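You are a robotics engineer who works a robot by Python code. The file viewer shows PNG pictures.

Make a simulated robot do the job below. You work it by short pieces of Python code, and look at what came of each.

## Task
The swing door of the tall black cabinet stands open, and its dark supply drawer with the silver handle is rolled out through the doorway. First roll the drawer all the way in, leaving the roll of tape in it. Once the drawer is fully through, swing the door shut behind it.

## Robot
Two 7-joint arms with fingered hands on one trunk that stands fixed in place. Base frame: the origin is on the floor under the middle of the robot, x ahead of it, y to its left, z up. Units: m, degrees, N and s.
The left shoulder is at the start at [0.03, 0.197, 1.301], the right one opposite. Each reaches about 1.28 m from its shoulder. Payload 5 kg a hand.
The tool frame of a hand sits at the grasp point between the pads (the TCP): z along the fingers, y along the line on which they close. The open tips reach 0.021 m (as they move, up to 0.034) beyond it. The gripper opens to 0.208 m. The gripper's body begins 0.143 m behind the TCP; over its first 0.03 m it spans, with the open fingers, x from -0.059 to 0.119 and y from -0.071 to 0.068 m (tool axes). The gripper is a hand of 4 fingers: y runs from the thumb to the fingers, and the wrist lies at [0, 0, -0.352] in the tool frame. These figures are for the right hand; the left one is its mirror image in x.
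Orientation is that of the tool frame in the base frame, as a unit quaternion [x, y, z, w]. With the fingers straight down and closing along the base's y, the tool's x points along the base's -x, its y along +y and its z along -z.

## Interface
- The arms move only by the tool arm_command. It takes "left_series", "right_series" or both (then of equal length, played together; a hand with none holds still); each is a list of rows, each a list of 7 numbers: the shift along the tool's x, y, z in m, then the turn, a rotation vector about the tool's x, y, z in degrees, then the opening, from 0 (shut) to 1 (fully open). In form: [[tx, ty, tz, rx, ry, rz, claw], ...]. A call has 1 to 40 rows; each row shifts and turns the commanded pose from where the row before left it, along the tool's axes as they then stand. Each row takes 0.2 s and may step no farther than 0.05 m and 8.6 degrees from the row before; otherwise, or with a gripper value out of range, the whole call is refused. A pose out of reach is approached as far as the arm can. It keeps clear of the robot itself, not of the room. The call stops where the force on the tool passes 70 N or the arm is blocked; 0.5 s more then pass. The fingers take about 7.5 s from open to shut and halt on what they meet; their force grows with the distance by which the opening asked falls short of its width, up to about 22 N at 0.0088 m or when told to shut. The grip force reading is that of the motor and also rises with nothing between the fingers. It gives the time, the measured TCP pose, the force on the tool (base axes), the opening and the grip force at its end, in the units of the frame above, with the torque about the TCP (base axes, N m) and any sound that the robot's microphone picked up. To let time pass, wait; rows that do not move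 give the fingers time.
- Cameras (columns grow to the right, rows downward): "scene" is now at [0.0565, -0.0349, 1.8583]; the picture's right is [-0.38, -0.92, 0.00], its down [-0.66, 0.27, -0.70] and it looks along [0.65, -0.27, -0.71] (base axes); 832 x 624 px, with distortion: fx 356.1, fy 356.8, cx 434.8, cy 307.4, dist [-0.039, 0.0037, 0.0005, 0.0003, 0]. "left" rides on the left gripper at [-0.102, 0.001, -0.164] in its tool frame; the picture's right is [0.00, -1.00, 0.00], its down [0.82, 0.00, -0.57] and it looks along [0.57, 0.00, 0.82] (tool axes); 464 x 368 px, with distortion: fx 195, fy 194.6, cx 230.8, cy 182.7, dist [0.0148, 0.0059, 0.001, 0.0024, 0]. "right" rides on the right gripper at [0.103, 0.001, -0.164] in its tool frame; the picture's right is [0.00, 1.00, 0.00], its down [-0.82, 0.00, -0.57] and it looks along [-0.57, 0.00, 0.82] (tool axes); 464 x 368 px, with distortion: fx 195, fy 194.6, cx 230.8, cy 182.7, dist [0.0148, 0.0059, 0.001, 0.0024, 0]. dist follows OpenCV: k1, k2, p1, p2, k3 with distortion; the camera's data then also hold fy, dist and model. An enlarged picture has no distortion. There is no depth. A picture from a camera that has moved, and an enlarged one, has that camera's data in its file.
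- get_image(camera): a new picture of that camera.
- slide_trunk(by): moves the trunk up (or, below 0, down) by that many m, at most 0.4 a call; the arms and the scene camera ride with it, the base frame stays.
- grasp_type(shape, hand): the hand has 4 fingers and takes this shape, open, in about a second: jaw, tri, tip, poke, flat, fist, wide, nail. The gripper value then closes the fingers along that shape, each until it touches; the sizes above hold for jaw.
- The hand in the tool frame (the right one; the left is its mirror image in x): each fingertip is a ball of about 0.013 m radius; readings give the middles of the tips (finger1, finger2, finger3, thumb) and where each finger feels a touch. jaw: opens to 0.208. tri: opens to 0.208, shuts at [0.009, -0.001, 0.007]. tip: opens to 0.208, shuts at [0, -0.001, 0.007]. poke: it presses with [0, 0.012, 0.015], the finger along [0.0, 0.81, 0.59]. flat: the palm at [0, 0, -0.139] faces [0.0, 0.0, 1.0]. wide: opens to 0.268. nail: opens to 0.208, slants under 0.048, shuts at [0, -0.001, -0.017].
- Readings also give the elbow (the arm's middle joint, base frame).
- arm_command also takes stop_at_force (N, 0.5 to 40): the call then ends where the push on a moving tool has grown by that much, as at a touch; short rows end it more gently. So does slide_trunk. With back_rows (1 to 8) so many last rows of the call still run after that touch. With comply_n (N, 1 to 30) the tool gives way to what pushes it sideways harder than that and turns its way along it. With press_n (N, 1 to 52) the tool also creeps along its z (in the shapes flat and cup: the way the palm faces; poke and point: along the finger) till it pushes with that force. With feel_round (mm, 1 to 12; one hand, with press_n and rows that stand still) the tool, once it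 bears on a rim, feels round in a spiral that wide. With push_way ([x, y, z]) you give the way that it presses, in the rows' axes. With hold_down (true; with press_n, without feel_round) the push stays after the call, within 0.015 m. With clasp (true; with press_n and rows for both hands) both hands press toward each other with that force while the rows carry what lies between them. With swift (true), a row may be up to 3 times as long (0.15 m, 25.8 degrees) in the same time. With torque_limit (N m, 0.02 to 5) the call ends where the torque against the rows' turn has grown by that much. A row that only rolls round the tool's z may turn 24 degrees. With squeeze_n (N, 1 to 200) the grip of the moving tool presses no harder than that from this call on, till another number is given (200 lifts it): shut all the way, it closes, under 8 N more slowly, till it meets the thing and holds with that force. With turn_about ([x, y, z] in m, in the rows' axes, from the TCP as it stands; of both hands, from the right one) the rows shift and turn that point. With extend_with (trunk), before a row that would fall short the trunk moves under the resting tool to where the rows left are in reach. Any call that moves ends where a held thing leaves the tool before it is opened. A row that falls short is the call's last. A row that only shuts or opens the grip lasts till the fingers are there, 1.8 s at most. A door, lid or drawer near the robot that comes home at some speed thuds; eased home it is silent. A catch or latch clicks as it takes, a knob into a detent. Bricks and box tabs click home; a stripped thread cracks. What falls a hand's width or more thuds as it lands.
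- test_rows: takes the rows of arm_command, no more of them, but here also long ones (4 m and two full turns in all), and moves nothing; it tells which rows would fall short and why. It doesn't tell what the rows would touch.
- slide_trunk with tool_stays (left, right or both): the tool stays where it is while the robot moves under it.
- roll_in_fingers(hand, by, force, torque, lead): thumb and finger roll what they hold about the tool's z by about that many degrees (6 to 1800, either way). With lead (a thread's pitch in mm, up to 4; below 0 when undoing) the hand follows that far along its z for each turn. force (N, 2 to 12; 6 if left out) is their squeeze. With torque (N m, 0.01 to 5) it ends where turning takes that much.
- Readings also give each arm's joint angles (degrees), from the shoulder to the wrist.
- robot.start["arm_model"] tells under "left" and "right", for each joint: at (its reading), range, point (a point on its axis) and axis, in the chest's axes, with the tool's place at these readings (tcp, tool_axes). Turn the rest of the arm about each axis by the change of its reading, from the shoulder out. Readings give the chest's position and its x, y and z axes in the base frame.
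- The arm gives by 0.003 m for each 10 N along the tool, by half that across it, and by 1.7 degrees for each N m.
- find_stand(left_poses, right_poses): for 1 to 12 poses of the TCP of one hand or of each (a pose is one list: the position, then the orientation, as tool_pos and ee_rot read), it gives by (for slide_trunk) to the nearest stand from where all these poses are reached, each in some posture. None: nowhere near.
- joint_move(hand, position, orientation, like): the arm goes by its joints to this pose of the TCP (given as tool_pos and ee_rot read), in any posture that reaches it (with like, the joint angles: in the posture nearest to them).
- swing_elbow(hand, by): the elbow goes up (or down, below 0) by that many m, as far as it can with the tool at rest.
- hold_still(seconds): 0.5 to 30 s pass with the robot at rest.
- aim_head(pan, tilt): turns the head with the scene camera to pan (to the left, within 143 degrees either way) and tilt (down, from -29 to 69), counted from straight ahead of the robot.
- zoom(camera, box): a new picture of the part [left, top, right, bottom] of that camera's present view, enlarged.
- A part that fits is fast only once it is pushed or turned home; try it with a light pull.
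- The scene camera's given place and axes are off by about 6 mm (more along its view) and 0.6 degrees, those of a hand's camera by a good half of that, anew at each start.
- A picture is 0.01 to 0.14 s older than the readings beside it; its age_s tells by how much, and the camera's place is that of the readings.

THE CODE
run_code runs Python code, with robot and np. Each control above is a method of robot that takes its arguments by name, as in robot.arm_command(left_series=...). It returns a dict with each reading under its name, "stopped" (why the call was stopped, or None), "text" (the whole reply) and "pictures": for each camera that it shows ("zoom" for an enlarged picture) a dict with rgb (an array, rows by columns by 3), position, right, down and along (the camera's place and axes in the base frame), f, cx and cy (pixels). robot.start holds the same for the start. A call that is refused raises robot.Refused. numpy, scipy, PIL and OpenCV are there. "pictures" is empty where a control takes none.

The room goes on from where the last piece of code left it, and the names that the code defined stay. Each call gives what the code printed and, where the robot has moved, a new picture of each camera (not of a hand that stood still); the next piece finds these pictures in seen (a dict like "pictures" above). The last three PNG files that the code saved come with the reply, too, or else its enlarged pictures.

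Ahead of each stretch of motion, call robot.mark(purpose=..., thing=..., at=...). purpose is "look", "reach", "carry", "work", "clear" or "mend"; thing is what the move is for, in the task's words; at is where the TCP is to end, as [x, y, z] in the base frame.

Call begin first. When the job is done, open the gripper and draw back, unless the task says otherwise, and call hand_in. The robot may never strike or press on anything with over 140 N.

Request:
begin()

```text
The code runs in /workdir/runs/start0.
t: 0.0
left_tool_pos: [0.7345, 0.1239, 1.123]
left_ee_rot: [0.0, 1.0, 0.0, -0.002]
left_wrist_force: [-0.2, 0.1, -0.8]
left_wrist_torque: [-0.03, -0.01, 0.03]
left_grip_width: 0.2078
left_finger_force: 0.0
left_shape: jaw
left_fingertips: [[-0.0366, 0.1167, 0.0081], [0.0001, 0.1166, 0.0078], [0.0371, 0.1169, 0.0078], [0.0002, -0.1196, 0.0062]]
left_joint angles: [-11.2, 36.8, -1.3, 87.6, -21.8, 61.0, 111.7]
left_elbow: [0.3472, 0.2623, 1.6561]
right_tool_pos: [0.5898, -0.557, 1.053]
right_ee_rot: [0.0, 1.0, 0.001, -0.001]
right_wrist_force: [-0.2, 0.5, 0.5]
right_wrist_torque: [0.0, 0.02, 0.01]
right_grip_width: 0.2079
right_finger_force: 0.1
right_shape: jaw
right_fingertips: [[0.0373, 0.1167, 0.0096], [0.0, 0.1162, 0.0088], [-0.0364, 0.1161, 0.0088], [-0.0002, -0.1192, 0.0063]]
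right_joint angles: [19.6, 24.1, -11.2, 97.9, -16.9, 49.4, -109.5]
right_elbow: [0.2481, -0.4228, 1.665]
trunk travel left (down, up): [-0.153, 0.337]
chest position: [0.0051, -0.0007, 1.2985]
chest axes: [[1.0, -0.0002, -0.004], [0.0002, 1.0, 0.0013], [0.004, -0.0013, 1.0]]
head pan, tilt: [-22.4, 45.1]
at 0 s; pictures: scene, right, left
```

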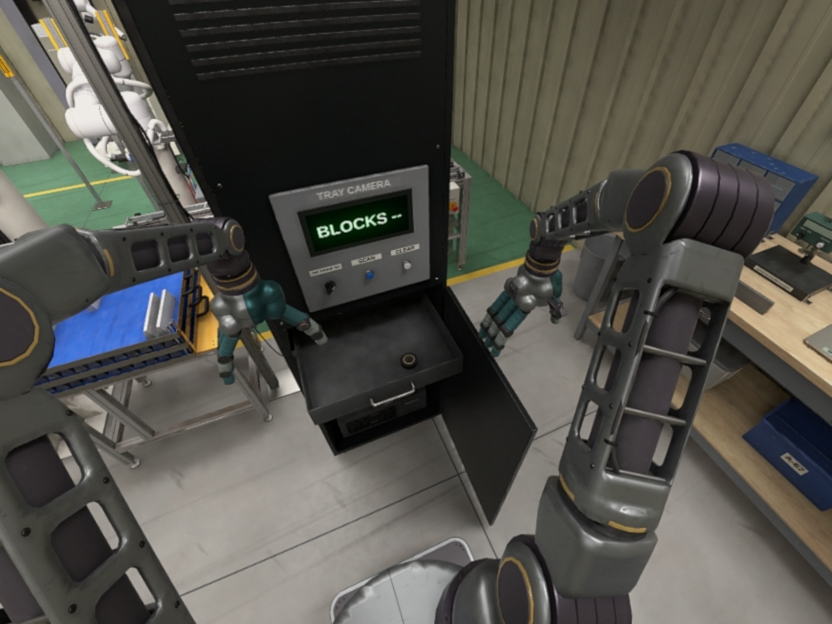

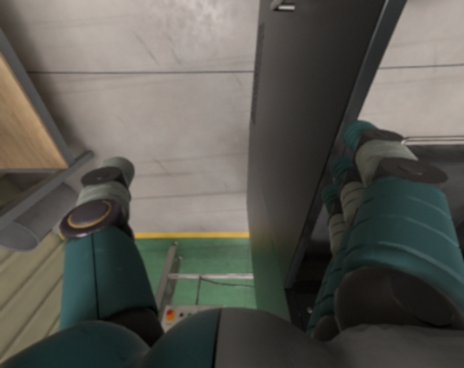

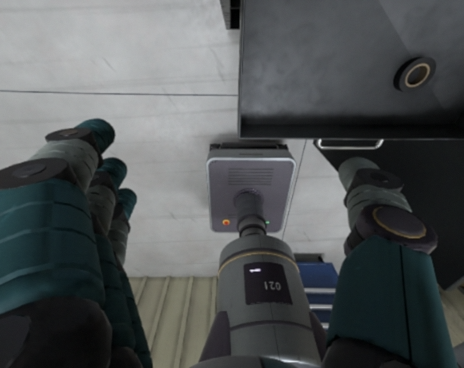

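```python
import pprint
s=robot.start
for k,v in s.items():
    if k not in('pictures','text'): print(k,v)
for c,p in s['pictures'].items():
    print(c,{k:v for k,v in p.items() if k!='rgb'})
z=robot.zoom(camera='scene',box=[280,260,560,540])
print({k:v for k,v in z['pictures']['zoom'].items() if k!='rgb'}, z['pictures']['zoom']['rgb'].shape)
Z0=z['pictures']['zoom']
```

```text
stopped None
t 0.0
left_tool_pos [0.7345, 0.1239, 1.123]
left_ee_rot [0.0, 1.0, 0.0, -0.002]
left_wrist_force [-0.2, 0.1, -0.8]
left_wrist_torque [-0.03, -0.01, 0.03]
left_grip_width 0.2078
left_finger_force 0.0
left_shape jaw
left_fingertips [[-0.0366, 0.1167, 0.0081], [0.0001, 0.1166, 0.0078], [0.0371, 0.1169, 0.0078], [0.0002, -0.1196, 0.0062]]
left_joint angles [-11.2, 36.8, -1.3, 87.6, -21.8, 61.0, 111.7]
left_elbow [0.3472, 0.2623, 1.6561]
right_tool_pos [0.5898, -0.557, 1.053]
right_ee_rot [0.0, 1.0, 0.001, -0.001]
right_wrist_force [-0.2, 0.5, 0.5]
right_wrist_torque [0.0, 0.02, 0.01]
right_grip_width 0.2079
right_finger_force 0.1
right_shape jaw
right_fingertips [[0.0373, 0.1167, 0.0096], [0.0, 0.1162, 0.0088], [-0.0364, 0.1161, 0.0088], [-0.0002, -0.1192, 0.0063]]
right_joint angles [19.6, 24.1, -11.2, 97.9, -16.9, 49.4, -109.5]
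right_elbow [0.2481, -0.4228, 1.665]
trunk travel left (down, up) [-0.153, 0.337]
chest position [0.0051, -0.0007, 1.2985]
chest axes [[1.0, -0.0002, -0.004], [0.0002, 1.0, 0.0013], [0.004, -0.0013, 1.0]]
head pan, tilt [-22.4, 45.1]
arm_model {'left': {'at': [-11.23, 36.78, -1.26, 87.56, -21.83, 61.01, 111.73], 'range': [[-129.0, 129.0], [-84.0, 118.0], [-147.0, 147.0], [2.0, 147.0], [-164.0, 164.0], [-115.0, 115.0], [-172.0, 172.0]], 'point': [[0.0255, 0.1373, -0.1656], [0.0248, 0.1985, 0.0016], [0.1087, 0.2224, 0.1156], [0.3384, 0.2637, 0.3595], [0.4774, 0.2256, 0.3271], [0.7224, 0.128, 0.1834], [0.7229, 0.1279, 0.1134]], 'axis': [[-0.0037, 0.3441, 0.9389], [0.1961, 0.921, -0.3367], [-0.5842, -0.1661, -0.7945], [0.1787, 0.9285, -0.3256], [-0.8159, 0.3248, 0.4784], [0.3704, 0.9289, 0.0011], [-0.007, 0.0017, 1.0]], 'slides': [False, False, False, False, False, False, False], 'tcp': [0.7249, 0.1275, -0.1687], 'tool_axes': [[-1.0, 0.0002, -0.007], [0.0002, 1.0, -0.0016], [0.007, -0.0017, -1.0]]}, 'right': {'at': [19.64, 24.08, -11.22, 97.94, -16.88, 49.38, -109.49], 'range': [[-129.0, 129.0], [-84.0, 118.0], [-147.0, 147.0], [2.0, 147.0], [-164.0, 164.0], [-115.0, 115.0], [-172.0, 172.0]], 'point': [[0.0255, -0.1344, -0.1652], [0.0248, -0.1952, 0.0021], [0.0795, -0.2585, 0.1187], [0.2407, -0.4198, 0.3677], [0.3634, -0.4765, 0.3079], [0.5796, -0.5529, 0.1141], [0.5801, -0.553, 0.0441]], 'axis': [[0.0037, 0.3417, -0.9398], [0.3348, 0.8851, 0.3232], [0.381, -0.4408, 0.8127], [0.4961, 0.8392, 0.2226], [0.7201, -0.2544, -0.6456], [0.3339, 0.9426, 0.0009], [0.0071, -0.0015, -1.0]], 'slides': [False, False, False, False, False, False, False], 'tcp': [0.5821, -0.5534, -0.2381], 'tool_axes': [[-1.0, 0.0002, -0.0071], [0.0002, 1.0, -0.0015], [0.0071, -0.0015, -1.0]]}}
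scene {'position': array([ 0.0565, -0.0349,  1.8583]), 'right': array([-3.817e-01, -9.243e-01,  3.000e-04]), 'down': array([-0.6573,  0.2712, -0.7031]), 'along': array([ 0.6498, -0.2686, -0.7111]), 'f': 356.1, 'cx': 434.8, 'cy': 307.4, 'fy': 356.8, 'dist': array([-0.039 ,  0.0037,  0.0005,  0.0003,  0.    ]), 'model': 'radial', 'age_s': 0.046}
right {'position': array([ 0.488 , -0.5567,  1.2163]), 'right': array([0.0041, 1.    , 0.    ]), 'down': array([ 0.8218, -0.0034,  0.5698]), 'along': array([ 0.5698, -0.0023, -0.8218]), 'f': 195.0, 'cx': 230.8, 'cy': 182.7, 'fy': 194.6, 'dist': array([0.0148, 0.0059, 0.001 , 0.0024, 0.    ]), 'model': 'radial', 'age_s': 0.05}
left {'position': array([0.8362, 0.1249, 1.2858]), 'right': array([ 4.e-03, -1.e+00, -3.e-04]), 'down': array([-0.8209, -0.0035,  0.5711]), 'along': array([-0.5711, -0.002 , -0.8209]), 'f': 195.0, 'cx': 230.8, 'cy': 182.7, 'fy': 194.6, 'dist': array([0.0148, 0.0059, 0.001 , 0.0024, 0.    ]), 'model': 'radial', 'age_s': 0.045}
{'position': array([ 0.0565, -0.0349,  1.8583]), 'right': array([-3.817e-01, -9.243e-01,  3.000e-04]), 'down': array([-0.6573,  0.2712, -0.7031]), 'along': array([ 0.6498, -0.2686, -0.7111]), 'f': 782.8, 'cx': 449.7, 'cy': 104.9, 'age_s': 0.046} (627, 832, 3)
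at 0 s; pictures: 002_zoom.png
```

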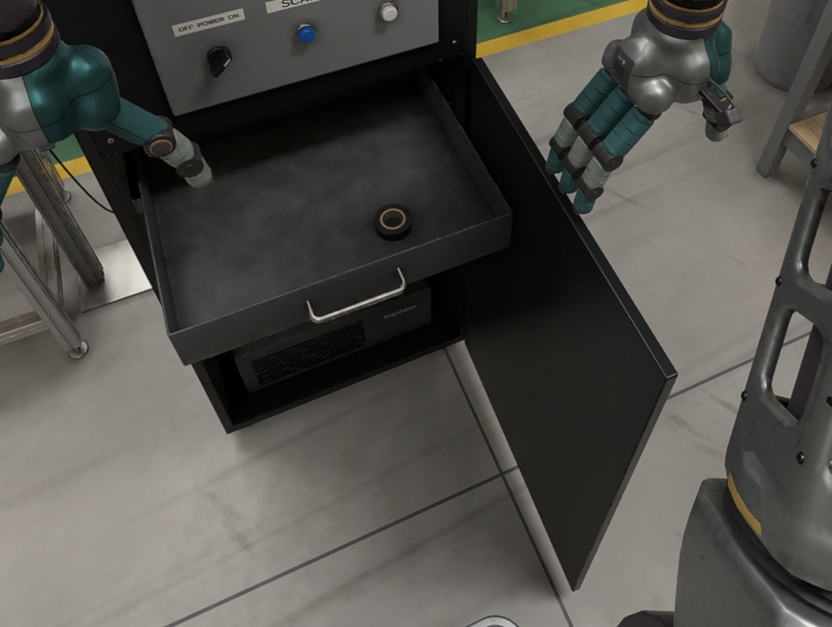

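```python
from PIL import Image
import cv2
def bright(p,g=0.55):
    return (255*(p['rgb']/255.)**g).astype(np.uint8)
def save(p,name,g=0.55):
    Image.fromarray(bright(p,g)).save(name)
ZL=robot.zoom(camera='left',box=[200,0,464,200])['pictures']['zoom']
ZR=robot.zoom(camera='right',box=[200,0,464,330])['pictures']['zoom']
save(Z0,'a.png');save(ZL,'b.png');save(ZR,'c.png')
for p in (ZL,ZR): print({k:v for k,v in p.items() if k!='rgb'},p['rgb'].shape)
```

```text
{'position': array([0.8362, 0.1249, 1.2858]), 'right': array([ 4.e-03, -1.e+00, -3.e-04]), 'down': array([-0.8209, -0.0035,  0.5711]), 'along': array([-0.5711, -0.002 , -0.8209]), 'f': 354.3, 'cx': 56.0, 'cy': 333.4, 'age_s': 0.045} (374, 464, 3)
{'position': array([ 0.488 , -0.5567,  1.2163]), 'right': array([0.0041, 1.    , 0.    ]), 'down': array([ 0.8218, -0.0034,  0.5698]), 'along': array([ 0.5698, -0.0023, -0.8218]), 'f': 223.3, 'cx': 202.9, 'cy': 206.7, 'age_s': 0.05} (374, 464, 3)
at 0 s; pictures: a.png, b.png, c.png
```

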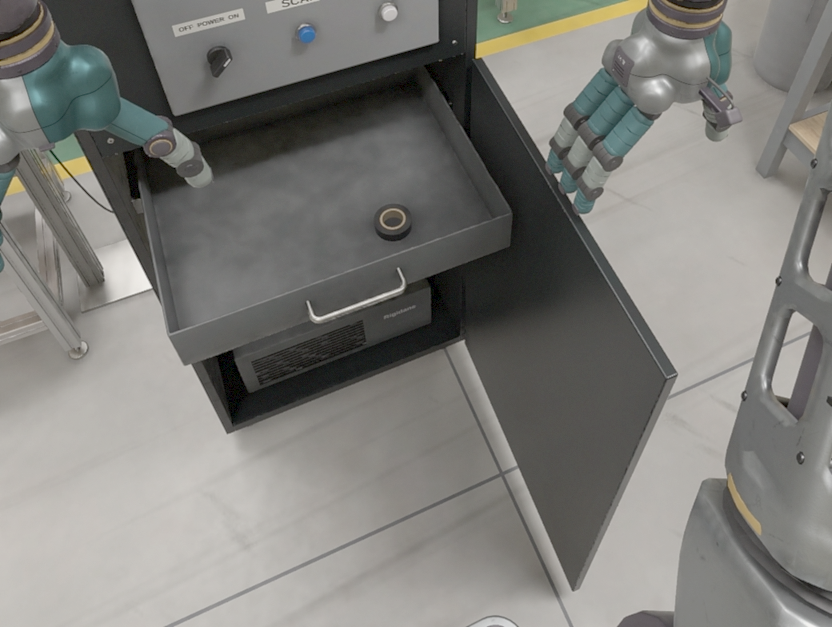

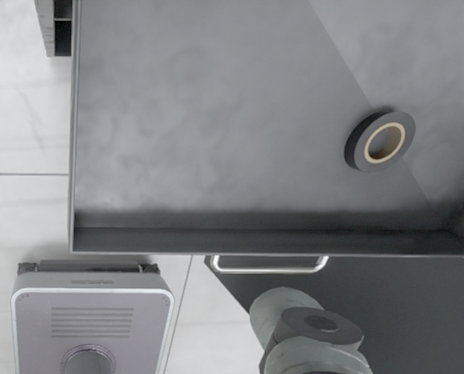

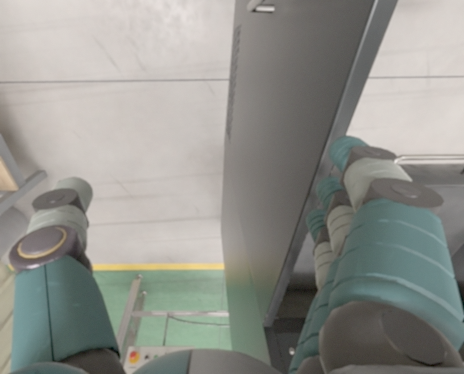

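```python
np.set_printoptions(precision=4,suppress=True)
def ray(p,u,v):
    if 'dist' in p:
        K=np.array([[p['f'],0,p['cx']],[0,p['fy'],p['cy']],[0,0,1]])
        x,y=cv2.undistortPoints(np.array([[[u,v]]],float),K,np.array(p['dist']))[0,0]
    else:
        x,y=(u-p['cx'])/p['f'],(v-p['cy'])/p['f']
    d=p['right']*x+p['down']*y+p['along']
    return np.array(p['position']),d/np.linalg.norm(d)
def tri(*rs):
    A=np.zeros((3,3));b=np.zeros(3)
    for o,d in rs:
        M=np.eye(3)-np.outer(d,d);A+=M;b+=M@o
    X=np.linalg.solve(A,b)
    return X,[round(float(np.linalg.norm(np.cross(X-o,d))),4) for o,d in rs]
def onp(r,ax,val):
    o,d=r;return o+d*(val-o[ax])/d[ax]
def proj(p,X):
    X=np.array(X)-p['position'];x,y,z=X@p['right'],X@p['down'],X@p['along']
    if 'dist' in p:
        K=np.array([[p['f'],0,p['cx']],[0,p['fy'],p['cy']],[0,0,1]])
        return cv2.projectPoints(np.array([[x,y,z]]),np.zeros(3),np.zeros(3),K,np.array(p['dist']))[0][0,0]
    return np.array([p['cx']+p['f']*x/z,p['cy']+p['f']*y/z])
for n,a,b in [('FL',(168,334),(71,252)),('hL',(314,321),(216,269)),('hR',(404,289),(322,269)),('tape',(393,217),(385,141)),('cabBL',(227,432),(47,56))]:
    print(n,tri(ray(Z0,*a),ray(ZL,*b)))
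print('door hinge top',tri(ray(Z0,478,60),ray(ZR,268,326)))
for n,a in [('cabBL',(227,432)),('cabBR',(465,339)),('doorB',(577,590))]:
    print(n,onp(ray(Z0,*a),2,0),onp(ray(Z0,*a),2,0.05))
```

```text
FL (array([0.6798, 0.1112, 0.8984]), [0.0041, 0.0041])
hL (array([ 0.6446, -0.0757,  0.8666]), [0.0046, 0.0046])
hR (array([ 0.6452, -0.2097,  0.8674]), [0.0051, 0.0051])
tape (array([ 0.7881, -0.2395,  0.841 ]), [0.0007, 0.0007])
cabBL (array([0.9026, 0.1513, 0.1013]), [0.0021, 0.0021])
door hinge top (array([ 0.9127, -0.4378,  1.0019]), [0.0032, 0.0032])
cabBL [0.951  0.1642 0.    ] [0.9269 0.1589 0.05  ]
cabBR [ 0.9556 -0.4495  0.    ] [ 0.9314 -0.4383  0.05  ]
doorB [ 0.3488 -0.4414  0.    ] [ 0.341  -0.4305  0.05  ]
at 0 s; pictures: none, as the robot has not moved
```

```python
for z in (0.95,0.97,1.0): print(z,onp(ray(Z0,677,374),2,z),onp(ray(Z0,665,378),2,z),onp(ray(Z0,483,58),2,z),onp(ray(Z0,474,61),2,z))
print(onp(ray(Z0,577,590),2,0.1),onp(ray(Z0,465,339),2,0.1))
Z1=robot.zoom(camera='scene',box=[390,255,490,375])['pictures']['zoom']
Z2=robot.zoom(camera='right',box=[232,0,420,140])['pictures']['zoom']
Z3=robot.zoom(camera='scene',box=[260,280,420,440])['pictures']['zoom']
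save(Z1,'a.png',.45);save(Z2,'b.png');save(Z3,'c.png',.45)
```

```text
0.95 [ 0.3549 -0.458   0.95  ] [ 0.3562 -0.4416  0.95  ] [ 0.9702 -0.475   0.95  ] [ 0.9691 -0.4575  0.95  ]
0.97 [ 0.3483 -0.4487  0.97  ] [ 0.3496 -0.4326  0.97  ] [ 0.9501 -0.4654  0.97  ] [ 0.949  -0.4482  0.97  ]
1.0 [ 0.3385 -0.4347  1.    ] [ 0.3397 -0.4192  1.    ] [ 0.9199 -0.4508  1.    ] [ 0.9188 -0.4342  1.    ]
[ 0.3331 -0.4195  0.1   ] [ 0.9072 -0.4272  0.1   ]
at 0 s; pictures: a.png, b.png, c.png
```

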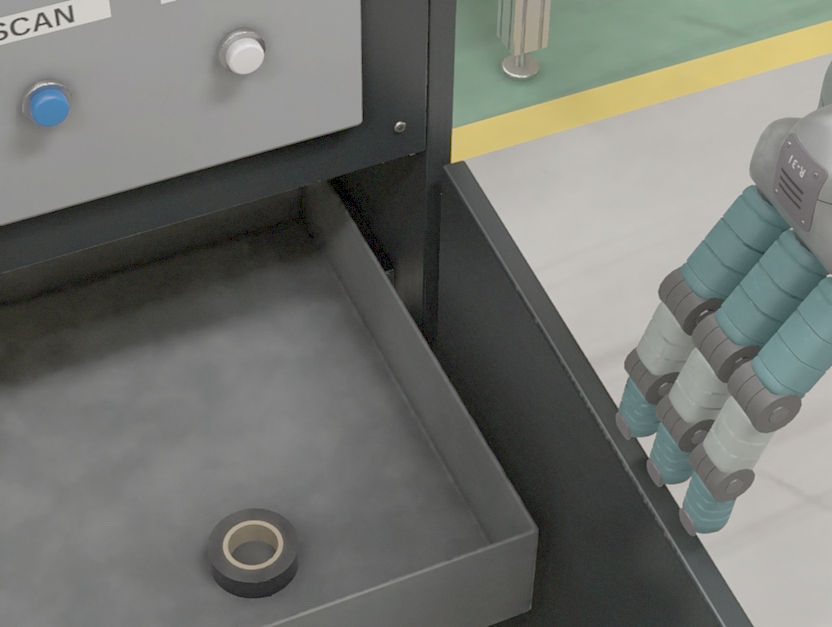

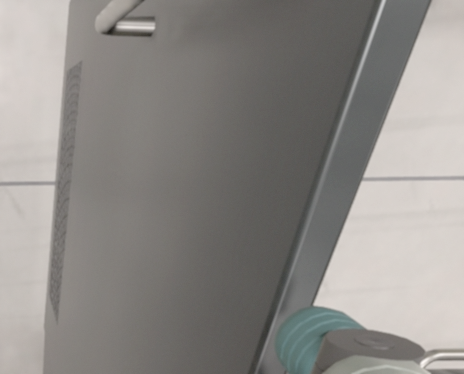

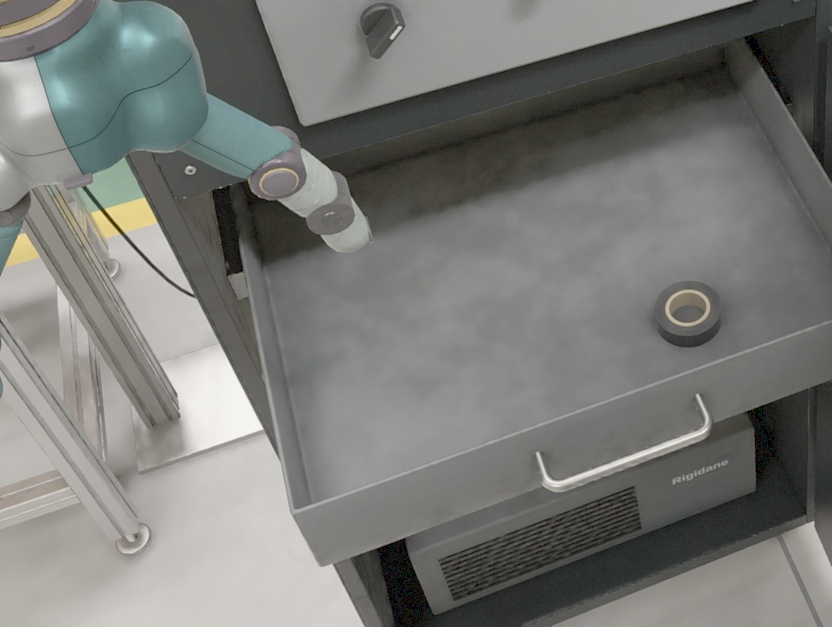

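```python
from scipy.spatial.transform import Rotation as Rot, Slerp
def ori(yaw,tilt,roll=0):
    # fingers point along yaw, tilted down; tool y (thumb->fingers) up
    a,t=np.radians([yaw,tilt])
    z=np.array([np.cos(a)*np.cos(t),np.sin(a)*np.cos(t),-np.sin(t)])
    x=np.array([-np.sin(a),np.cos(a),0]);y=np.cross(z,x)
    return Rot.from_matrix(np.c_[x,y,z])*Rot.from_rotvec([0,0,np.radians(roll)])
def rows(p0,R0,poses,g):
    out=[];p,R=np.array(p0),R0
    for i,(q,S) in enumerate(poses):
        gi=g[i] if hasattr(g,'__len__') else g
        out.append([*map(float,R.inv().apply(q-p)),*map(float,(R.inv()*S).as_rotvec(degrees=True)),float(gi)])
        p,R=np.array(q),S
    return out
def bez(P,s):
    P=[np.array(p,float) for p in P]
    while len(P)>1: P=[(1-s)*a+s*b for a,b in zip(P[:-1],P[1:])]
    return P[0]
def ease(s): return s*s*(3-2*s)
def path(P,R0,R1,n):
    sl=Slerp([0,1],Rot.concatenate([R0,R1]))
    return [(bez(P,ease(i/n)),sl(ease(i/n))) for i in range(1,n+1)]
def pose(r,h): return np.array(r[h+'_tool_pos']),Rot.from_quat(r[h+'_ee_rot'])
p0,R0=pose(s,'left')
RL=ori(0,20)
pre=np.array([0.585,-0.143,0.874])
PL=path([p0,[0.58,-0.04,1.04],pre],R0,RL,30)
rl=rows(p0,R0,PL,0)
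full=rl+rows(pre,RL,[(pre+[0.1*k,0,0],RL) for k in range(1,5)],0)
print(robot.test_rows(left_series=full)['text'])
print(onp(ray(s['pictures']['scene'],720,320),2,0.9),onp(ray(s['pictures']['scene'],830,395),2,0.9))
for n,a in [('knob',(219,62)),('scan',(307,34)),('panelBL',(175,116)),('panelBR',(438,42))]: print(n,onp(ray(Z0,*a),0,0.89),onp(ray(Z0,*a),0,0.915))
print('drawer FR',onp(ray(Z0,511,212),2,0.898),'FL',onp(ray(Z0,168,334),2,0.898),'BR',onp(ray(Z0,424,67),2,0.898), 'FLbottom',onp(ray(Z0,184,365),0,0.68))
```

```text
every row is in reach
left fingertips at the last pose, as now bent (base frame): [[1.031, -0.178, 0.984], [1.031, -0.141, 0.984], [1.031, -0.104, 0.984], [0.949, -0.141, 0.761]]
[ 0.4641 -1.3593  0.9   ] [ 0.0959 -1.4055  0.9   ]
knob [ 0.89   -0.0464  1.156 ] [ 0.915  -0.0468  1.1349]
scan [ 0.89   -0.1683  1.1655] [ 0.915  -0.1723  1.1447]
panelBL [0.89   0.0292 1.0821] [0.915  0.0312 1.0588]
panelBR [ 0.89   -0.3604  1.088 ] [ 0.915  -0.3701  1.0649]
drawer FR [ 0.6869 -0.3964  0.898 ] FL [0.6794 0.1153 0.898 ] BR [ 1.041  -0.3914  0.898 ] FLbottom [0.68   0.1154 0.8081]
at 0 s; pictures: scene
```

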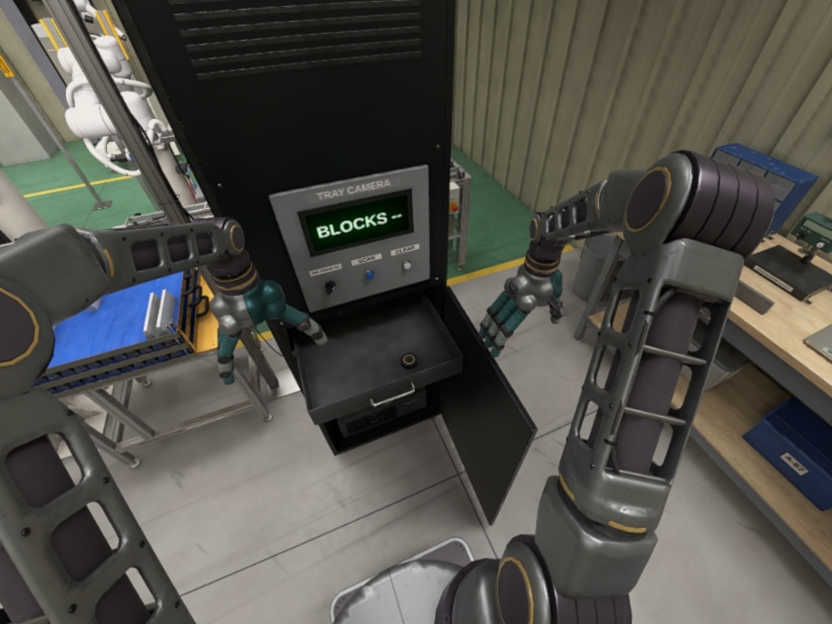

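```python
robot.mark(purpose='reach',thing='silver handle of the supply drawer',at=pre.tolist())
r=robot.arm_command(left_series=rl)
print(r['text'])
```

```text
t: 8.1
left_tool_pos: [0.5841, -0.1425, 0.8745]
left_ee_rot: [0.579, 0.58, 0.407, 0.404]
left_wrist_force: [0.9, 0.7, -0.6]
left_wrist_torque: [0.02, -0.04, 0.02]
left_grip_width: 0.0
left_finger_force: 2.8
left_shape: jaw
left_fingertips: [[-0.0367, 0.0092, 0.0081], [0.0001, 0.0097, 0.0089], [0.0368, 0.0087, 0.0073], [0.0009, -0.0158, 0.0056]]
left_joint angles: [-31.8, 84.7, 8.7, 124.9, -138.9, 99.5, 171.5]
left_elbow: [0.4357, -0.0449, 1.3896]
right_tool_pos: [0.5898, -0.5568, 1.0532]
right_ee_rot: [0.0, 1.0, 0.001, -0.001]
right_wrist_force: [0.1, 0.0, 0.2]
right_wrist_torque: [0.03, -0.02, 0.01]
right_grip_width: 0.2079
right_finger_force: 0.0
right_shape: jaw
right_fingertips: [[0.0373, 0.1167, 0.0096], [0.0, 0.1162, 0.0088], [-0.0364, 0.1161, 0.0088], [-0.0002, -0.1192, 0.0063]]
right_joint angles: [19.4, 24.1, -11.2, 97.9, -17.0, 49.6, -109.3]
right_elbow: [0.2469, -0.4199, 1.6636]
left joints allow a turn about the tool's z of: [140.0, -30.0]
trunk travel left (down, up): [-0.153, 0.337]
chest position: [0.0043, -0.0037, 1.2984]
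chest axes: [[1.0, 0.0, -0.0034], [0.0, 1.0, 0.0026], [0.0034, -0.0026, 1.0]]
head pan, tilt: [-22.4, 45.1]
at 8 s; pictures: scene, left
```

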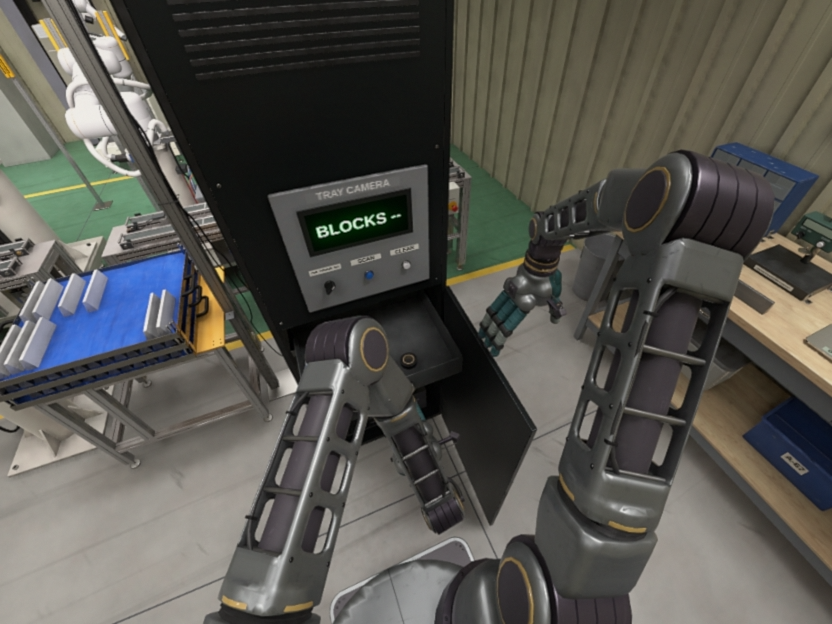

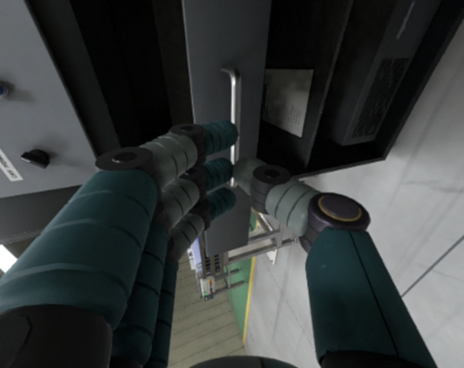

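```python
Z4=robot.zoom(camera='left',box=[160,50,330,220])['pictures']['zoom']
im=cv2.resize(bright(Z4,.7),None,fx=2,fy=2,interpolation=cv2.INTER_CUBIC)
for X in ([0.6452,-0.2097,0.8674],[0.6446,-0.0757,0.8666],[0.645,-0.143,0.867]):
    u=proj(Z4,X);print(u);cv2.circle(im,tuple(int(2*a) for a in u),4,(255,0,0),1)
Image.fromarray(im).save('a.png')
save(seen['left'],'b.png')
print(robot.test_rows(left_series=rows(pre,RL,[(pre+[0.02*k,0,0],RL) for k in range(1,21)],0))['text'])
```

```text
[172.0152  80.3488]
[180.4446 306.6232]
[176.8303 210.8613]
every row is in reach
left fingertips at the last pose, as now bent (base frame): [[0.994, -0.178, 0.88], [0.996, -0.141, 0.882], [0.994, -0.104, 0.88], [0.985, -0.141, 0.859]]
at 8 s; pictures: scene, a.png, b.png
```

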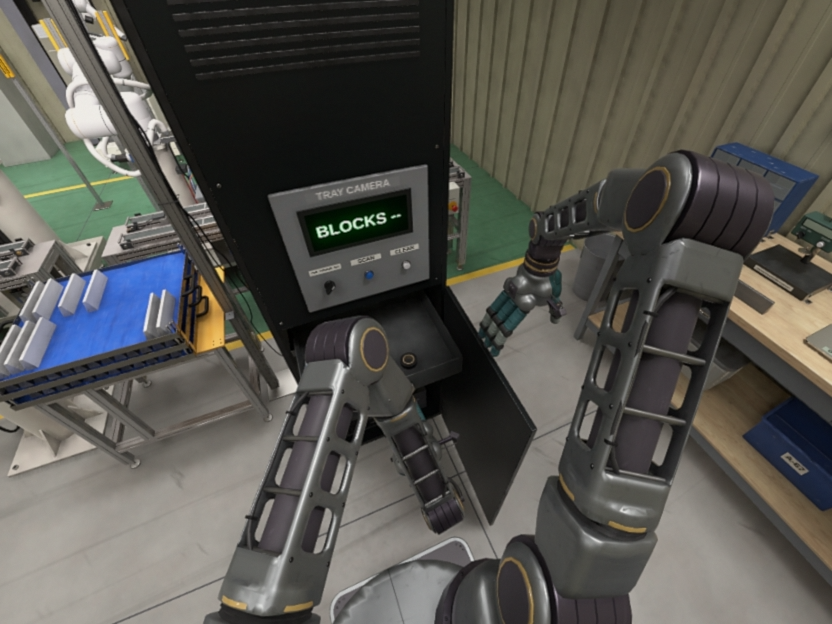

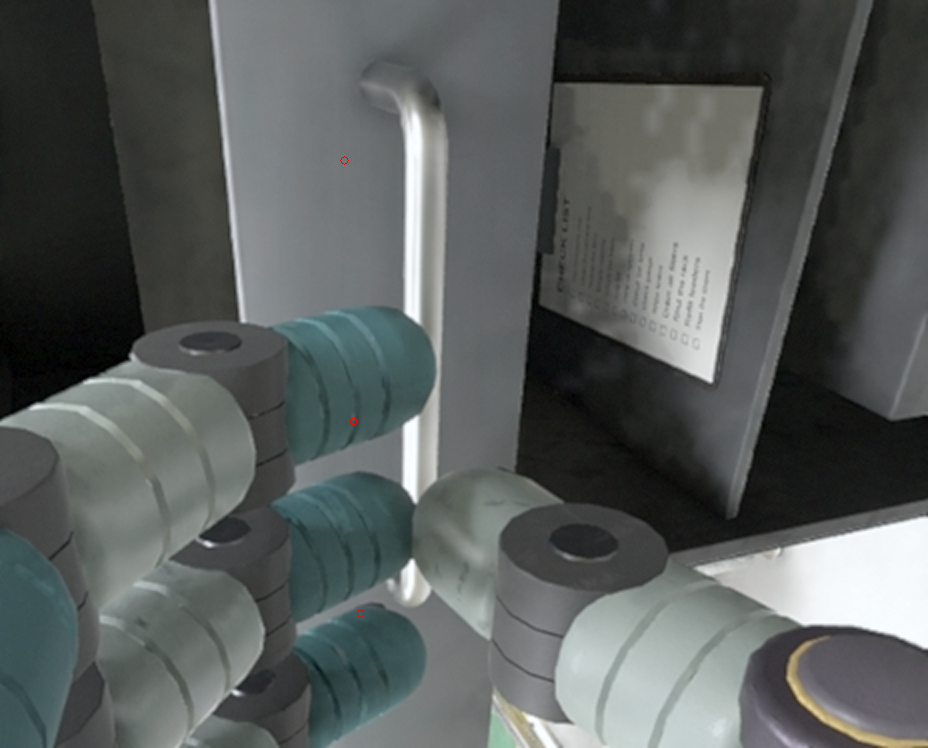

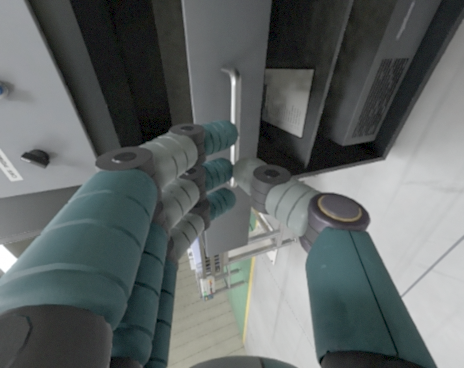

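```python
L1=seen['left']
hR=[ray(Z0,404,289),ray(ZL,322,269),ray(Z4,422/2,98/2)]
hL=[ray(Z0,314,321),ray(ZL,216,269),ray(Z4,414/2,597/2)]
for h in (hR,hL):
    print(tri(*h),tri(h[0],h[2]),tri(h[1],h[2]))
print('post R',tri(ray(Z0,400,269),ray(Z4,380/2,82/2)))
print('knob',tri(ray(Z0,219,62),ray(L1,36,157)))
print('scan',tri(ray(Z0,307,34),ray(L1,0,88)))
print('cabBL',tri(ray(Z0,227,432),ray(L1,386,159),ray(ZL,47,56)))
print('face',onp(ray(Z4,222/2,150/2),0,0.688),onp(ray(Z4,547/2,150/2),0,0.688))
print('tip contact proj',proj(Z4,pose(r,'left')[0]+RL.apply([0,-0.003,0.007]))*2)
```

```text
(array([ 0.6452, -0.2174,  0.8541]), [0.0105, 0.0072, 0.0076]) (array([ 0.6596, -0.2154,  0.8403]), [0.0054, 0.0054]) (array([ 0.6395, -0.2249,  0.8517]), [0.0026, 0.0026])
(array([ 0.6442, -0.0786,  0.8547]), [0.0078, 0.0073, 0.006]) (array([ 0.6538, -0.0717,  0.8452]), [0.001, 0.001]) (array([ 0.6376, -0.086 ,  0.8516]), [0.0022, 0.0022])
post R (array([ 0.6927, -0.2189,  0.8412]), [0.0026, 0.0026])
knob (array([ 0.882 , -0.0545,  1.1669]), [0.0088, 0.0088])
scan (array([ 0.8959, -0.1754,  1.162 ]), [0.0063, 0.0063])
cabBL (array([0.9079, 0.1519, 0.0653]), [0.0115, 0.0085, 0.0034])
face [ 0.688  -0.207   0.8889] [ 0.688  -0.2025  0.7901]
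tip contact proj [415.8544 520.1648]
at 8 s; pictures: none, as the robot has not moved
```

```python
c0=np.array([0.622,-0.148,0.856])
P=[(bez([pre,[0.598,-0.148,0.856],c0],i/5),RL) for i in range(1,6)]+[(c0+[0.008*k,0,0],RL) for k in range(1,5)]
curL=P[-1][0]
robot.mark(purpose='work',thing='supply drawer',at=curL.tolist())
r=robot.arm_command(left_series=rows(pre,RL,P,0),stop_at_force=25)
print(r['text'])
```

```text
t: 11.8
left_tool_pos: [0.652, -0.1462, 0.859]
left_ee_rot: [0.579, 0.577, 0.408, 0.407]
left_wrist_force: [-3.8, 1.4, 5.7]
left_wrist_torque: [0.02, -0.1, 0.05]
left_grip_width: 0.0
left_finger_force: 3.1
left_shape: jaw
left_fingertips: [[-0.0379, 0.0073, 0.0079], [0.0001, 0.0097, 0.0089], [0.0369, 0.0071, 0.0081], [0.0009, -0.0158, 0.0056]]
left_touch: [[-0.0387, 0.0028, 0.0208], -, [0.0347, 0.0021, 0.0197], -]
left_joint angles: [-29.5, 84.2, 5.2, 117.9, -143.5, 92.7, 167.9]
left_elbow: [0.4463, -0.0264, 1.3866]
right_tool_pos: [0.5897, -0.5567, 1.0533]
right_ee_rot: [0.0, 1.0, 0.001, -0.001]
right_wrist_force: [0.5, 0.4, -0.5]
right_wrist_torque: [0.01, -0.03, 0.0]
right_grip_width: 0.2079
right_finger_force: 0.0
right_shape: jaw
right_fingertips: [[0.0373, 0.1167, 0.0096], [0.0, 0.1162, 0.0088], [-0.0364, 0.1161, 0.0088], [-0.0002, -0.1192, 0.0063]]
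right_joint angles: [19.5, 24.1, -11.2, 97.9, -16.9, 49.6, -109.3]
right_elbow: [0.2469, -0.4199, 1.6636]
left joints allow a turn about the tool's z of: [150.0, -30.0]
trunk travel left (down, up): [-0.153, 0.337]
chest position: [0.004, -0.0035, 1.2984]
chest axes: [[1.0, 0.0001, -0.0031], [0.0, 1.0, 0.0025], [0.0031, -0.0025, 1.0]]
head pan, tilt: [-22.4, 45.1]
at 12 s; pictures: scene, left
```

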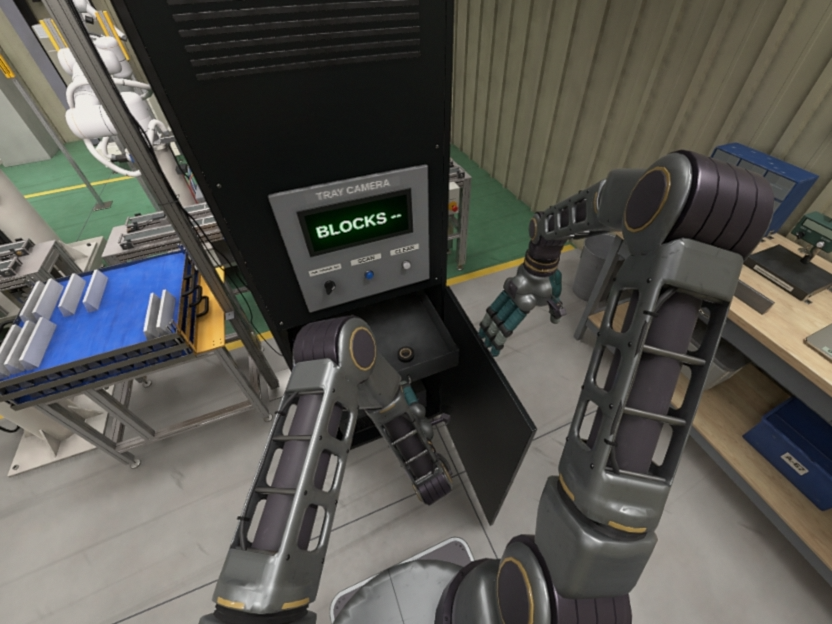

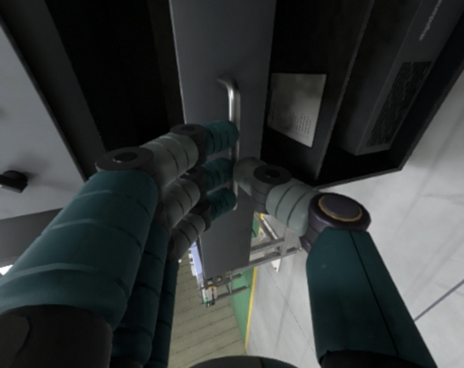

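```python
robot.mark(purpose='work',thing='supply drawer',at=[0.93,-0.148,0.858])
e=np.array([0.86,-0.148,0.858])
st=np.array([.4,.7]+[1]*13+[.8,.6,.4]);fr=np.cumsum(st)/st.sum()
P=[(curL+(e-curL)*f,RL) for f in fr]
r=robot.arm_command(left_series=rows(curL,RL,P,0))
def brief(r,h):
    print('stopped',r['stopped'],'t',r['t'])
    for l in r['text'].split('\n'):
        o='right' if h=='left' else 'left'
        if not l.startswith((o,'chest','head','trunk','t:')): print(l)
brief(r,'left')
curL=e
if r['stopped'] is None and np.linalg.norm(r['left_wrist_force'])<15:
    r=robot.arm_command(left_series=rows(e,RL,[(e+[0.005*k,0,0],RL) for k in range(1,23)],0),stop_at_force=14)
    brief(r,'left')
```

```text
stopped None t 15.8
left_tool_pos: [0.8585, -0.1481, 0.8609]
left_ee_rot: [0.58, 0.576, 0.408, 0.407]
left_wrist_force: [-3.2, -0.3, 3.9]
left_wrist_torque: [0.08, -0.04, 0.07]
left_grip_width: 0.0
left_finger_force: 2.9
left_shape: jaw
left_fingertips: [[-0.0367, 0.0068, 0.0081], [-0.0001, 0.0087, 0.0086], [0.0376, 0.0062, 0.0073], [-0.0003, -0.0158, 0.0065]]
left_touch: [[-0.037, -0.0003, 0.0179], -, [0.0374, -0.001, 0.0169], -]
left_joint angles: [-23.7, 81.8, -0.5, 96.4, -149.4, 69.9, 158.2]
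left_elbow: [0.4706, 0.0249, 1.3894]
left joints allow a turn about the tool's z of: [190.0, -30.0]
stopped stopped in row 12 (left hand): the force on the tool changed by as much as was asked; the commanded pose now lies on the row's line, as far along as the tool got t 18.8
left_tool_pos: [0.9032, -0.1466, 0.8599]
left_ee_rot: [0.58, 0.577, 0.407, 0.407]
left_wrist_force: [-6.5, -0.2, 4.3]
left_wrist_torque: [0.03, 0.02, 0.08]
left_grip_width: 0.0
left_finger_force: 5.3
left_shape: jaw
left_fingertips: [[-0.0369, 0.0047, 0.0068], [0.0001, 0.0072, 0.0095], [0.0369, 0.005, 0.0076], [0.0009, -0.0134, 0.0053]]
left_touch: [[-0.0376, -0.0011, 0.0184], -, [0.0369, -0.0011, 0.0179], -]
left_joint angles: [-22.1, 82.6, -0.8, 90.0, -149.9, 64.7, 155.5]
left_elbow: [0.4733, 0.0359, 1.3789]
left joints allow a turn about the tool's z of: [210.0, -40.0]
heard: thud
stopped in row 12 (left hand): the force on the tool changed by as much as was asked; the commanded pose now lies on the row's line, as far along as the tool got
at 19 s; pictures: scene, left
```

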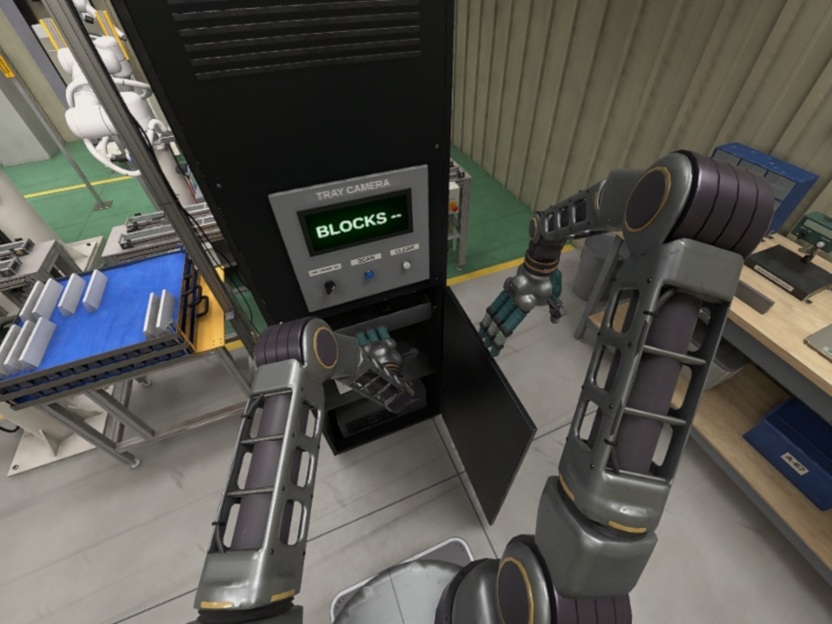

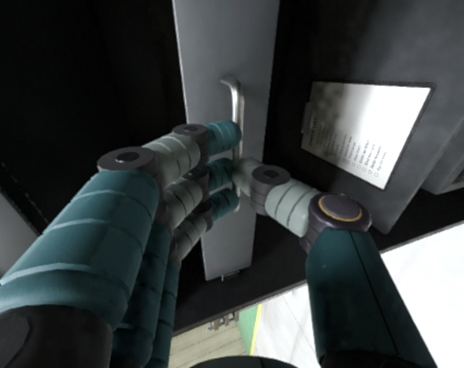

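```python
L2=seen['left']
Z5=robot.zoom(camera='scene',box=[310,260,480,420])['pictures']['zoom']
save(Z5,'a.png',.45)
Image.fromarray(cv2.resize(bright(L2,.45),None,fx=2,fy=2,interpolation=cv2.INTER_CUBIC)).save('b.png')
R2=robot.get_image(camera='right')['pictures']['right']
Image.fromarray(cv2.resize(bright(R2,.6),None,fx=2,fy=2,interpolation=cv2.INTER_CUBIC)).save('c.png')
```

```text
at 19 s; pictures: a.png, b.png, c.png
```

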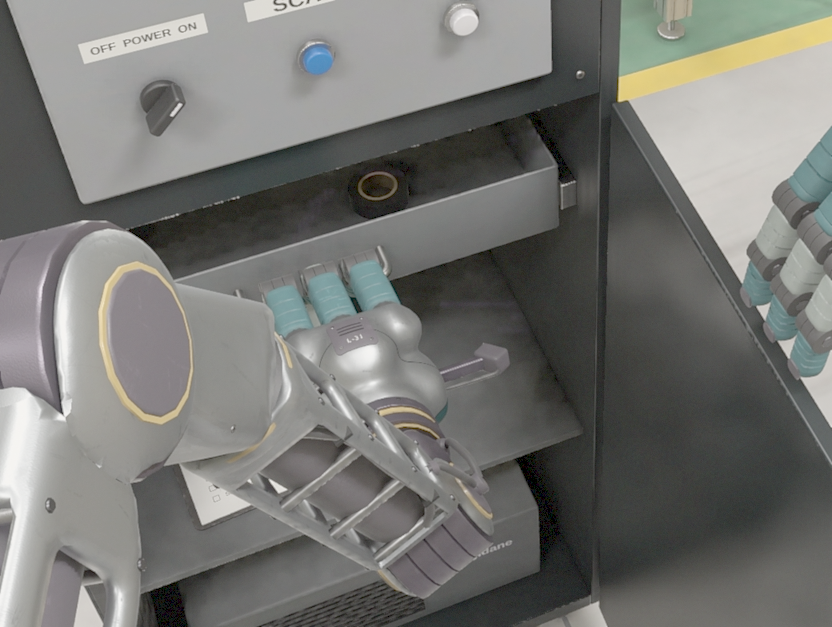

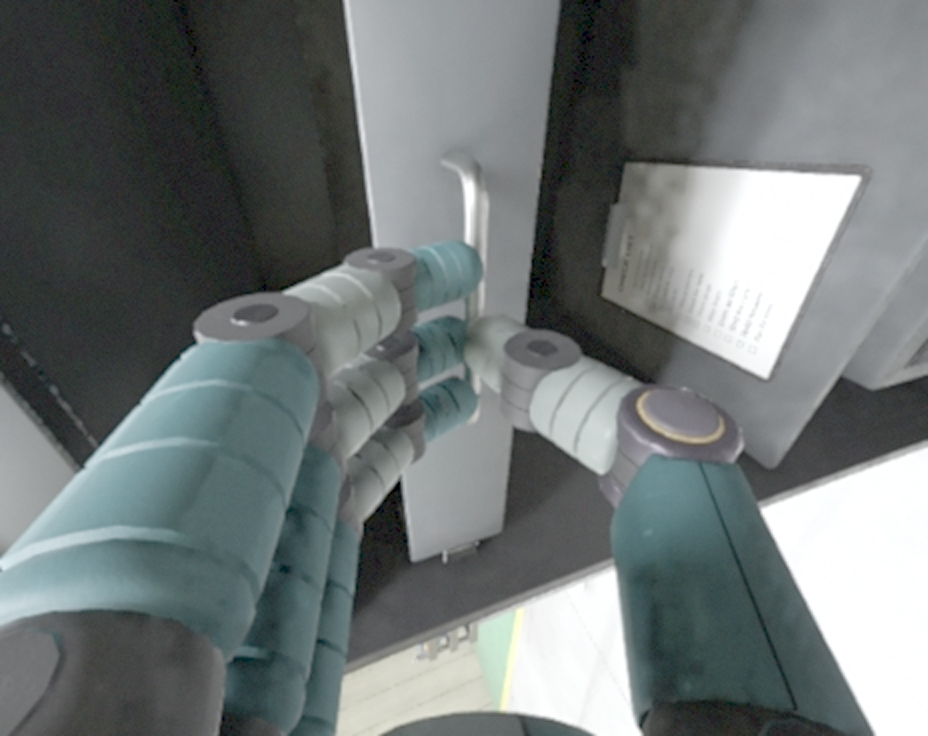

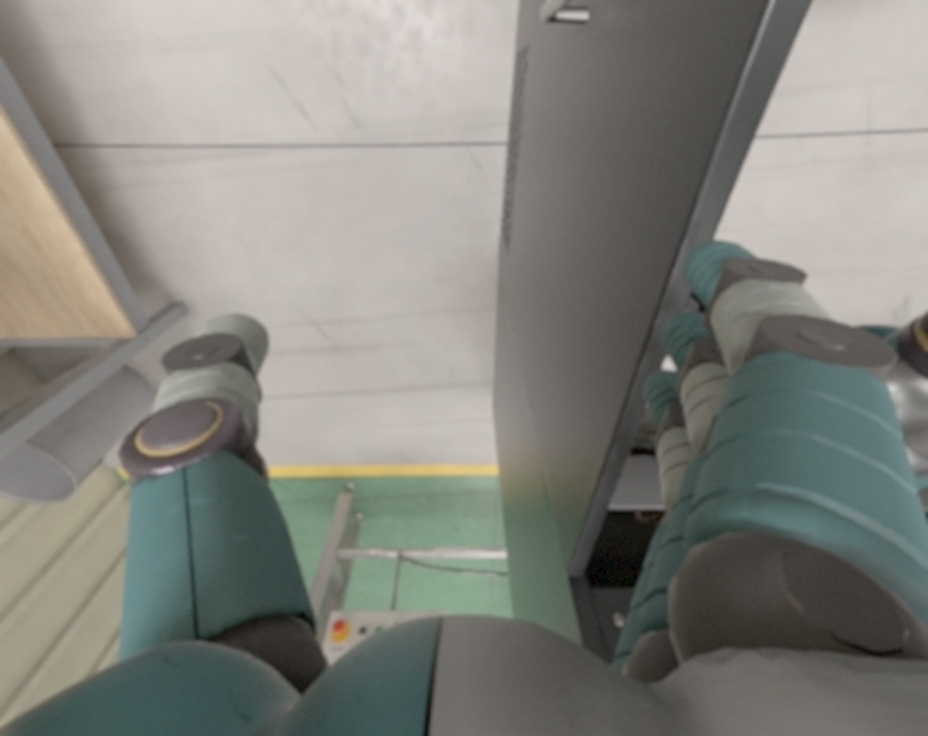

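```python
def plane(r1,r2):
    n=np.cross(r1[1],r2[1]);n/=np.linalg.norm(n);return n,n@r1[0]
def hit(rr,pl):
    o,d=rr;return o+d*(pl[1]-pl[0]@o)/(pl[0]@d)
plo=plane(ray(R2,770/2,0),ray(R2,571/2,573/2))
pli=plane(ray(R2,812/2,0),ray(R2,584/2,575/2))
print('outer',hit(ray(Z0,677,374),plo),hit(ray(Z0,483,58),plo))
print('inner',hit(ray(Z0,665,378),pli),hit(ray(Z0,474,61),pli))
print('door handle post',onp(ray(R2,589/2,15/2),1,-0.44))
H=np.array([0.908,-0.44])
def doorpose(th,yaw,tilt,rad=0.40,off=0.03,z=0.93):
    t=np.radians(th);d=np.array([-np.sin(t),np.cos(t)]);n=np.array([-np.cos(t),-np.sin(t)])
    return np.r_[H+rad*d+off*n,z]
pR,RR=pose(r,'right')
for name,f in [('thumb-down, follows door',lambda u:ori(88*(1-u),50-15*u)),
               ('70->10',lambda u:ori(75-65*u,50-15*u)),
               ]:
    P=[(np.array([0.53,-0.56,0.97]),f(0))]+[(doorpose(88*(1-u),0,0),f(u)) for u in np.linspace(0,1,16)]
    t=robot.test_rows(right_series=rows(pR,RR,P,0));print(name,t['text'])
print(t.keys())
```

```text
outer [ 0.3371 -0.4327  1.0043] [ 0.9123 -0.4472  1.0075]
inner [ 0.3379 -0.4168  1.0054] [ 0.9137 -0.4318  1.0052]
door handle post [ 0.4309 -0.44    0.7353]
thumb-down, follows door right hand would fall short: row 7, 8, 9, 10, 11, 12, 13, 14, 15, 16, 17 (row 7: the arm would meet the other arm; short by 0.037 m and 5.0 degrees; the last pose is in reach with the trunk moved by 0.25 m; with extend_with the robot looks for a place from which the rows are in reach)
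right fingertips at the last pose, as now bent (base frame): [[0.951, -0.001, 1.022], [0.951, -0.038, 1.022], [0.951, -0.075, 1.022], [0.814, -0.038, 0.831]]
70->10 right hand would fall short: row 7, 8, 9, 10, 11, 12, 13, 14, 15, 16, 17 (row 7: the arm would meet the other arm; short by 0.041 m and 4.0 degrees; the last pose is in reach with the trunk moved by 0.25 m; with extend_with the robot looks for a place from which the rows are in reach)
right fingertips at the last pose, as now bent (base frame): [[0.944, 0.011, 1.022], [0.95, -0.026, 1.022], [0.957, -0.062, 1.022], [0.816, -0.05, 0.831]]
dict_keys(['stopped', 'text', 'right hand would fall short', 'right fingertips at the last pose, as now bent (base frame)', 'pictures'])
at 19 s; pictures: scene
```

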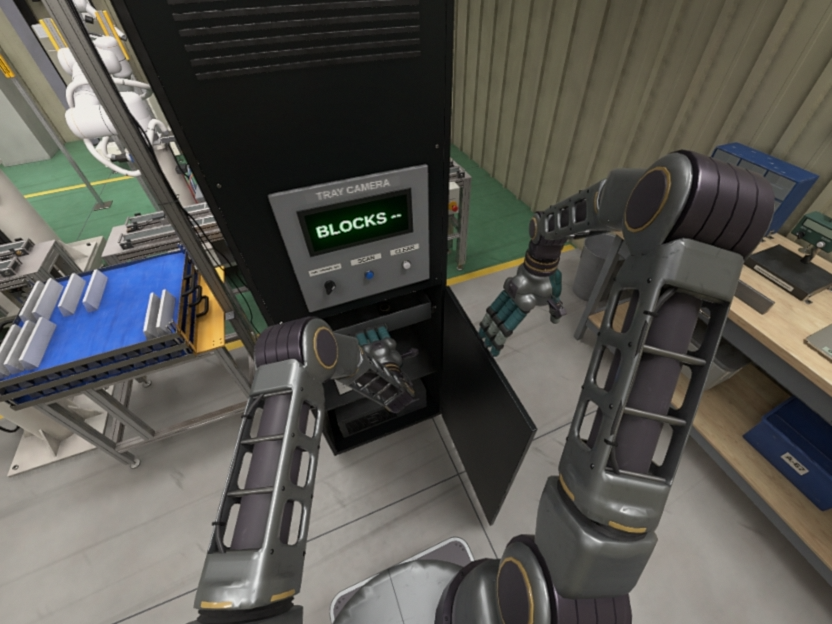

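```python
pp=np.array([0.5841,-0.1425,0.8745])
for uv in [(186,129),(169,131),(124,157),(96,162)]:
    o,d=ray(L1,*uv);print(uv,onp((RL.inv().apply(o-pp),RL.inv().apply(d)),0,-0.05))
S=seen['scene']
for uv in [(40,385),(190,350),(222,347)]: print('tray',onp(ray(S,*uv),2,0.8),onp(ray(S,*uv),2,0.95))
print('feet',onp(ray(S,268,418),2,0),onp(ray(S,135,463),2,0))
H=np.array([0.908,-0.438])   # door mid-plane at the hinge; outer face is 0.008 out
pL,RLm=pose(r,'left');pL=np.array([pL[0],-0.148,0.858])
eL=np.array([0.64,0.27,1.02]);RLe=ori(0,55,-30)
N=32
PL2=path([pL,[0.68,-0.148,0.875],[0.64,0.0,0.95],eL],RL,RLe,26);PL2+= [PL2[-1]]*(N-26)
gL=[0]*6+[1]*(N-6)
fo=lambda u:ori(88.5*(1-u),35-7*u)
preR=doorpose(88.5,0,0,rad=0.38,off=0.06,z=0.94)
PR=path([pR,[0.55,-0.575,0.96],preR],RR,fo(0),N)
arc=[(doorpose(88.5*(1-u),0,0,rad=0.38,off=0.033,z=0.94),fo(u)) for u in np.linspace(0,1,20)]
a=rows(pL,RL,PL2[1::2]+[PL2[-1]]*20,0);b=rows(pR,RR,PR[1::2]+arc,0)
print(preR,robot.test_rows(left_series=a,right_series=b)['text'])
for i,(p,R) in enumerate(PR):
    if i%3==1:
        y=max(0.013,0.117-0.104*(0.2*i)/7.5);print(i,p+R.apply([0,y,0.015])+[0,0.013,0])
```

```text
(186, 129) [-0.05    0.0348 -0.0176]
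(169, 131) [-0.05    0.0467 -0.0221]
(124, 157) [-0.05    0.0615 -0.0642]
(96, 162) [-0.05    0.074  -0.0702]
tray [1.204  1.0218 0.8   ] [1.0411 0.8716 0.95  ]
tray [1.1688 0.5122 0.8   ] [1.0108 0.4343 0.95  ]
tray [1.1373 0.3963 0.8   ] [0.9838 0.3349 0.95  ]
feet [1.3024 0.4737 0.    ] [ 1.2967  1.1581 -0.    ]
[ 0.5266 -0.488   0.94  ] every row is in reach
left fingertips at the last pose, as now bent (base frame): [[0.665, 0.242, 1.027], [0.653, 0.275, 1.016], [0.635, 0.306, 1.006], [0.636, 0.265, 1.009]]
right fingertips at the last pose, as now bent (base frame): [[0.937, -0.02, 1.04], [0.937, -0.057, 1.04], [0.937, -0.094, 1.04], [0.825, -0.057, 0.834]]
1 [ 0.5891 -0.4297  1.0378]
4 [ 0.585  -0.439   1.0334]
7 [ 0.5783 -0.4481  1.0259]
10 [ 0.57   -0.4558  1.0166]
13 [ 0.561  -0.4606  1.0066]
16 [ 0.5521 -0.4619  0.9967]
19 [ 0.5441 -0.4595  0.9874]
22 [ 0.5372 -0.4542  0.9789]
25 [ 0.532  -0.448   0.9711]
28 [ 0.5286 -0.4439  0.9638]
31 [ 0.5273 -0.445   0.9568]
at 19 s; pictures: scene
```

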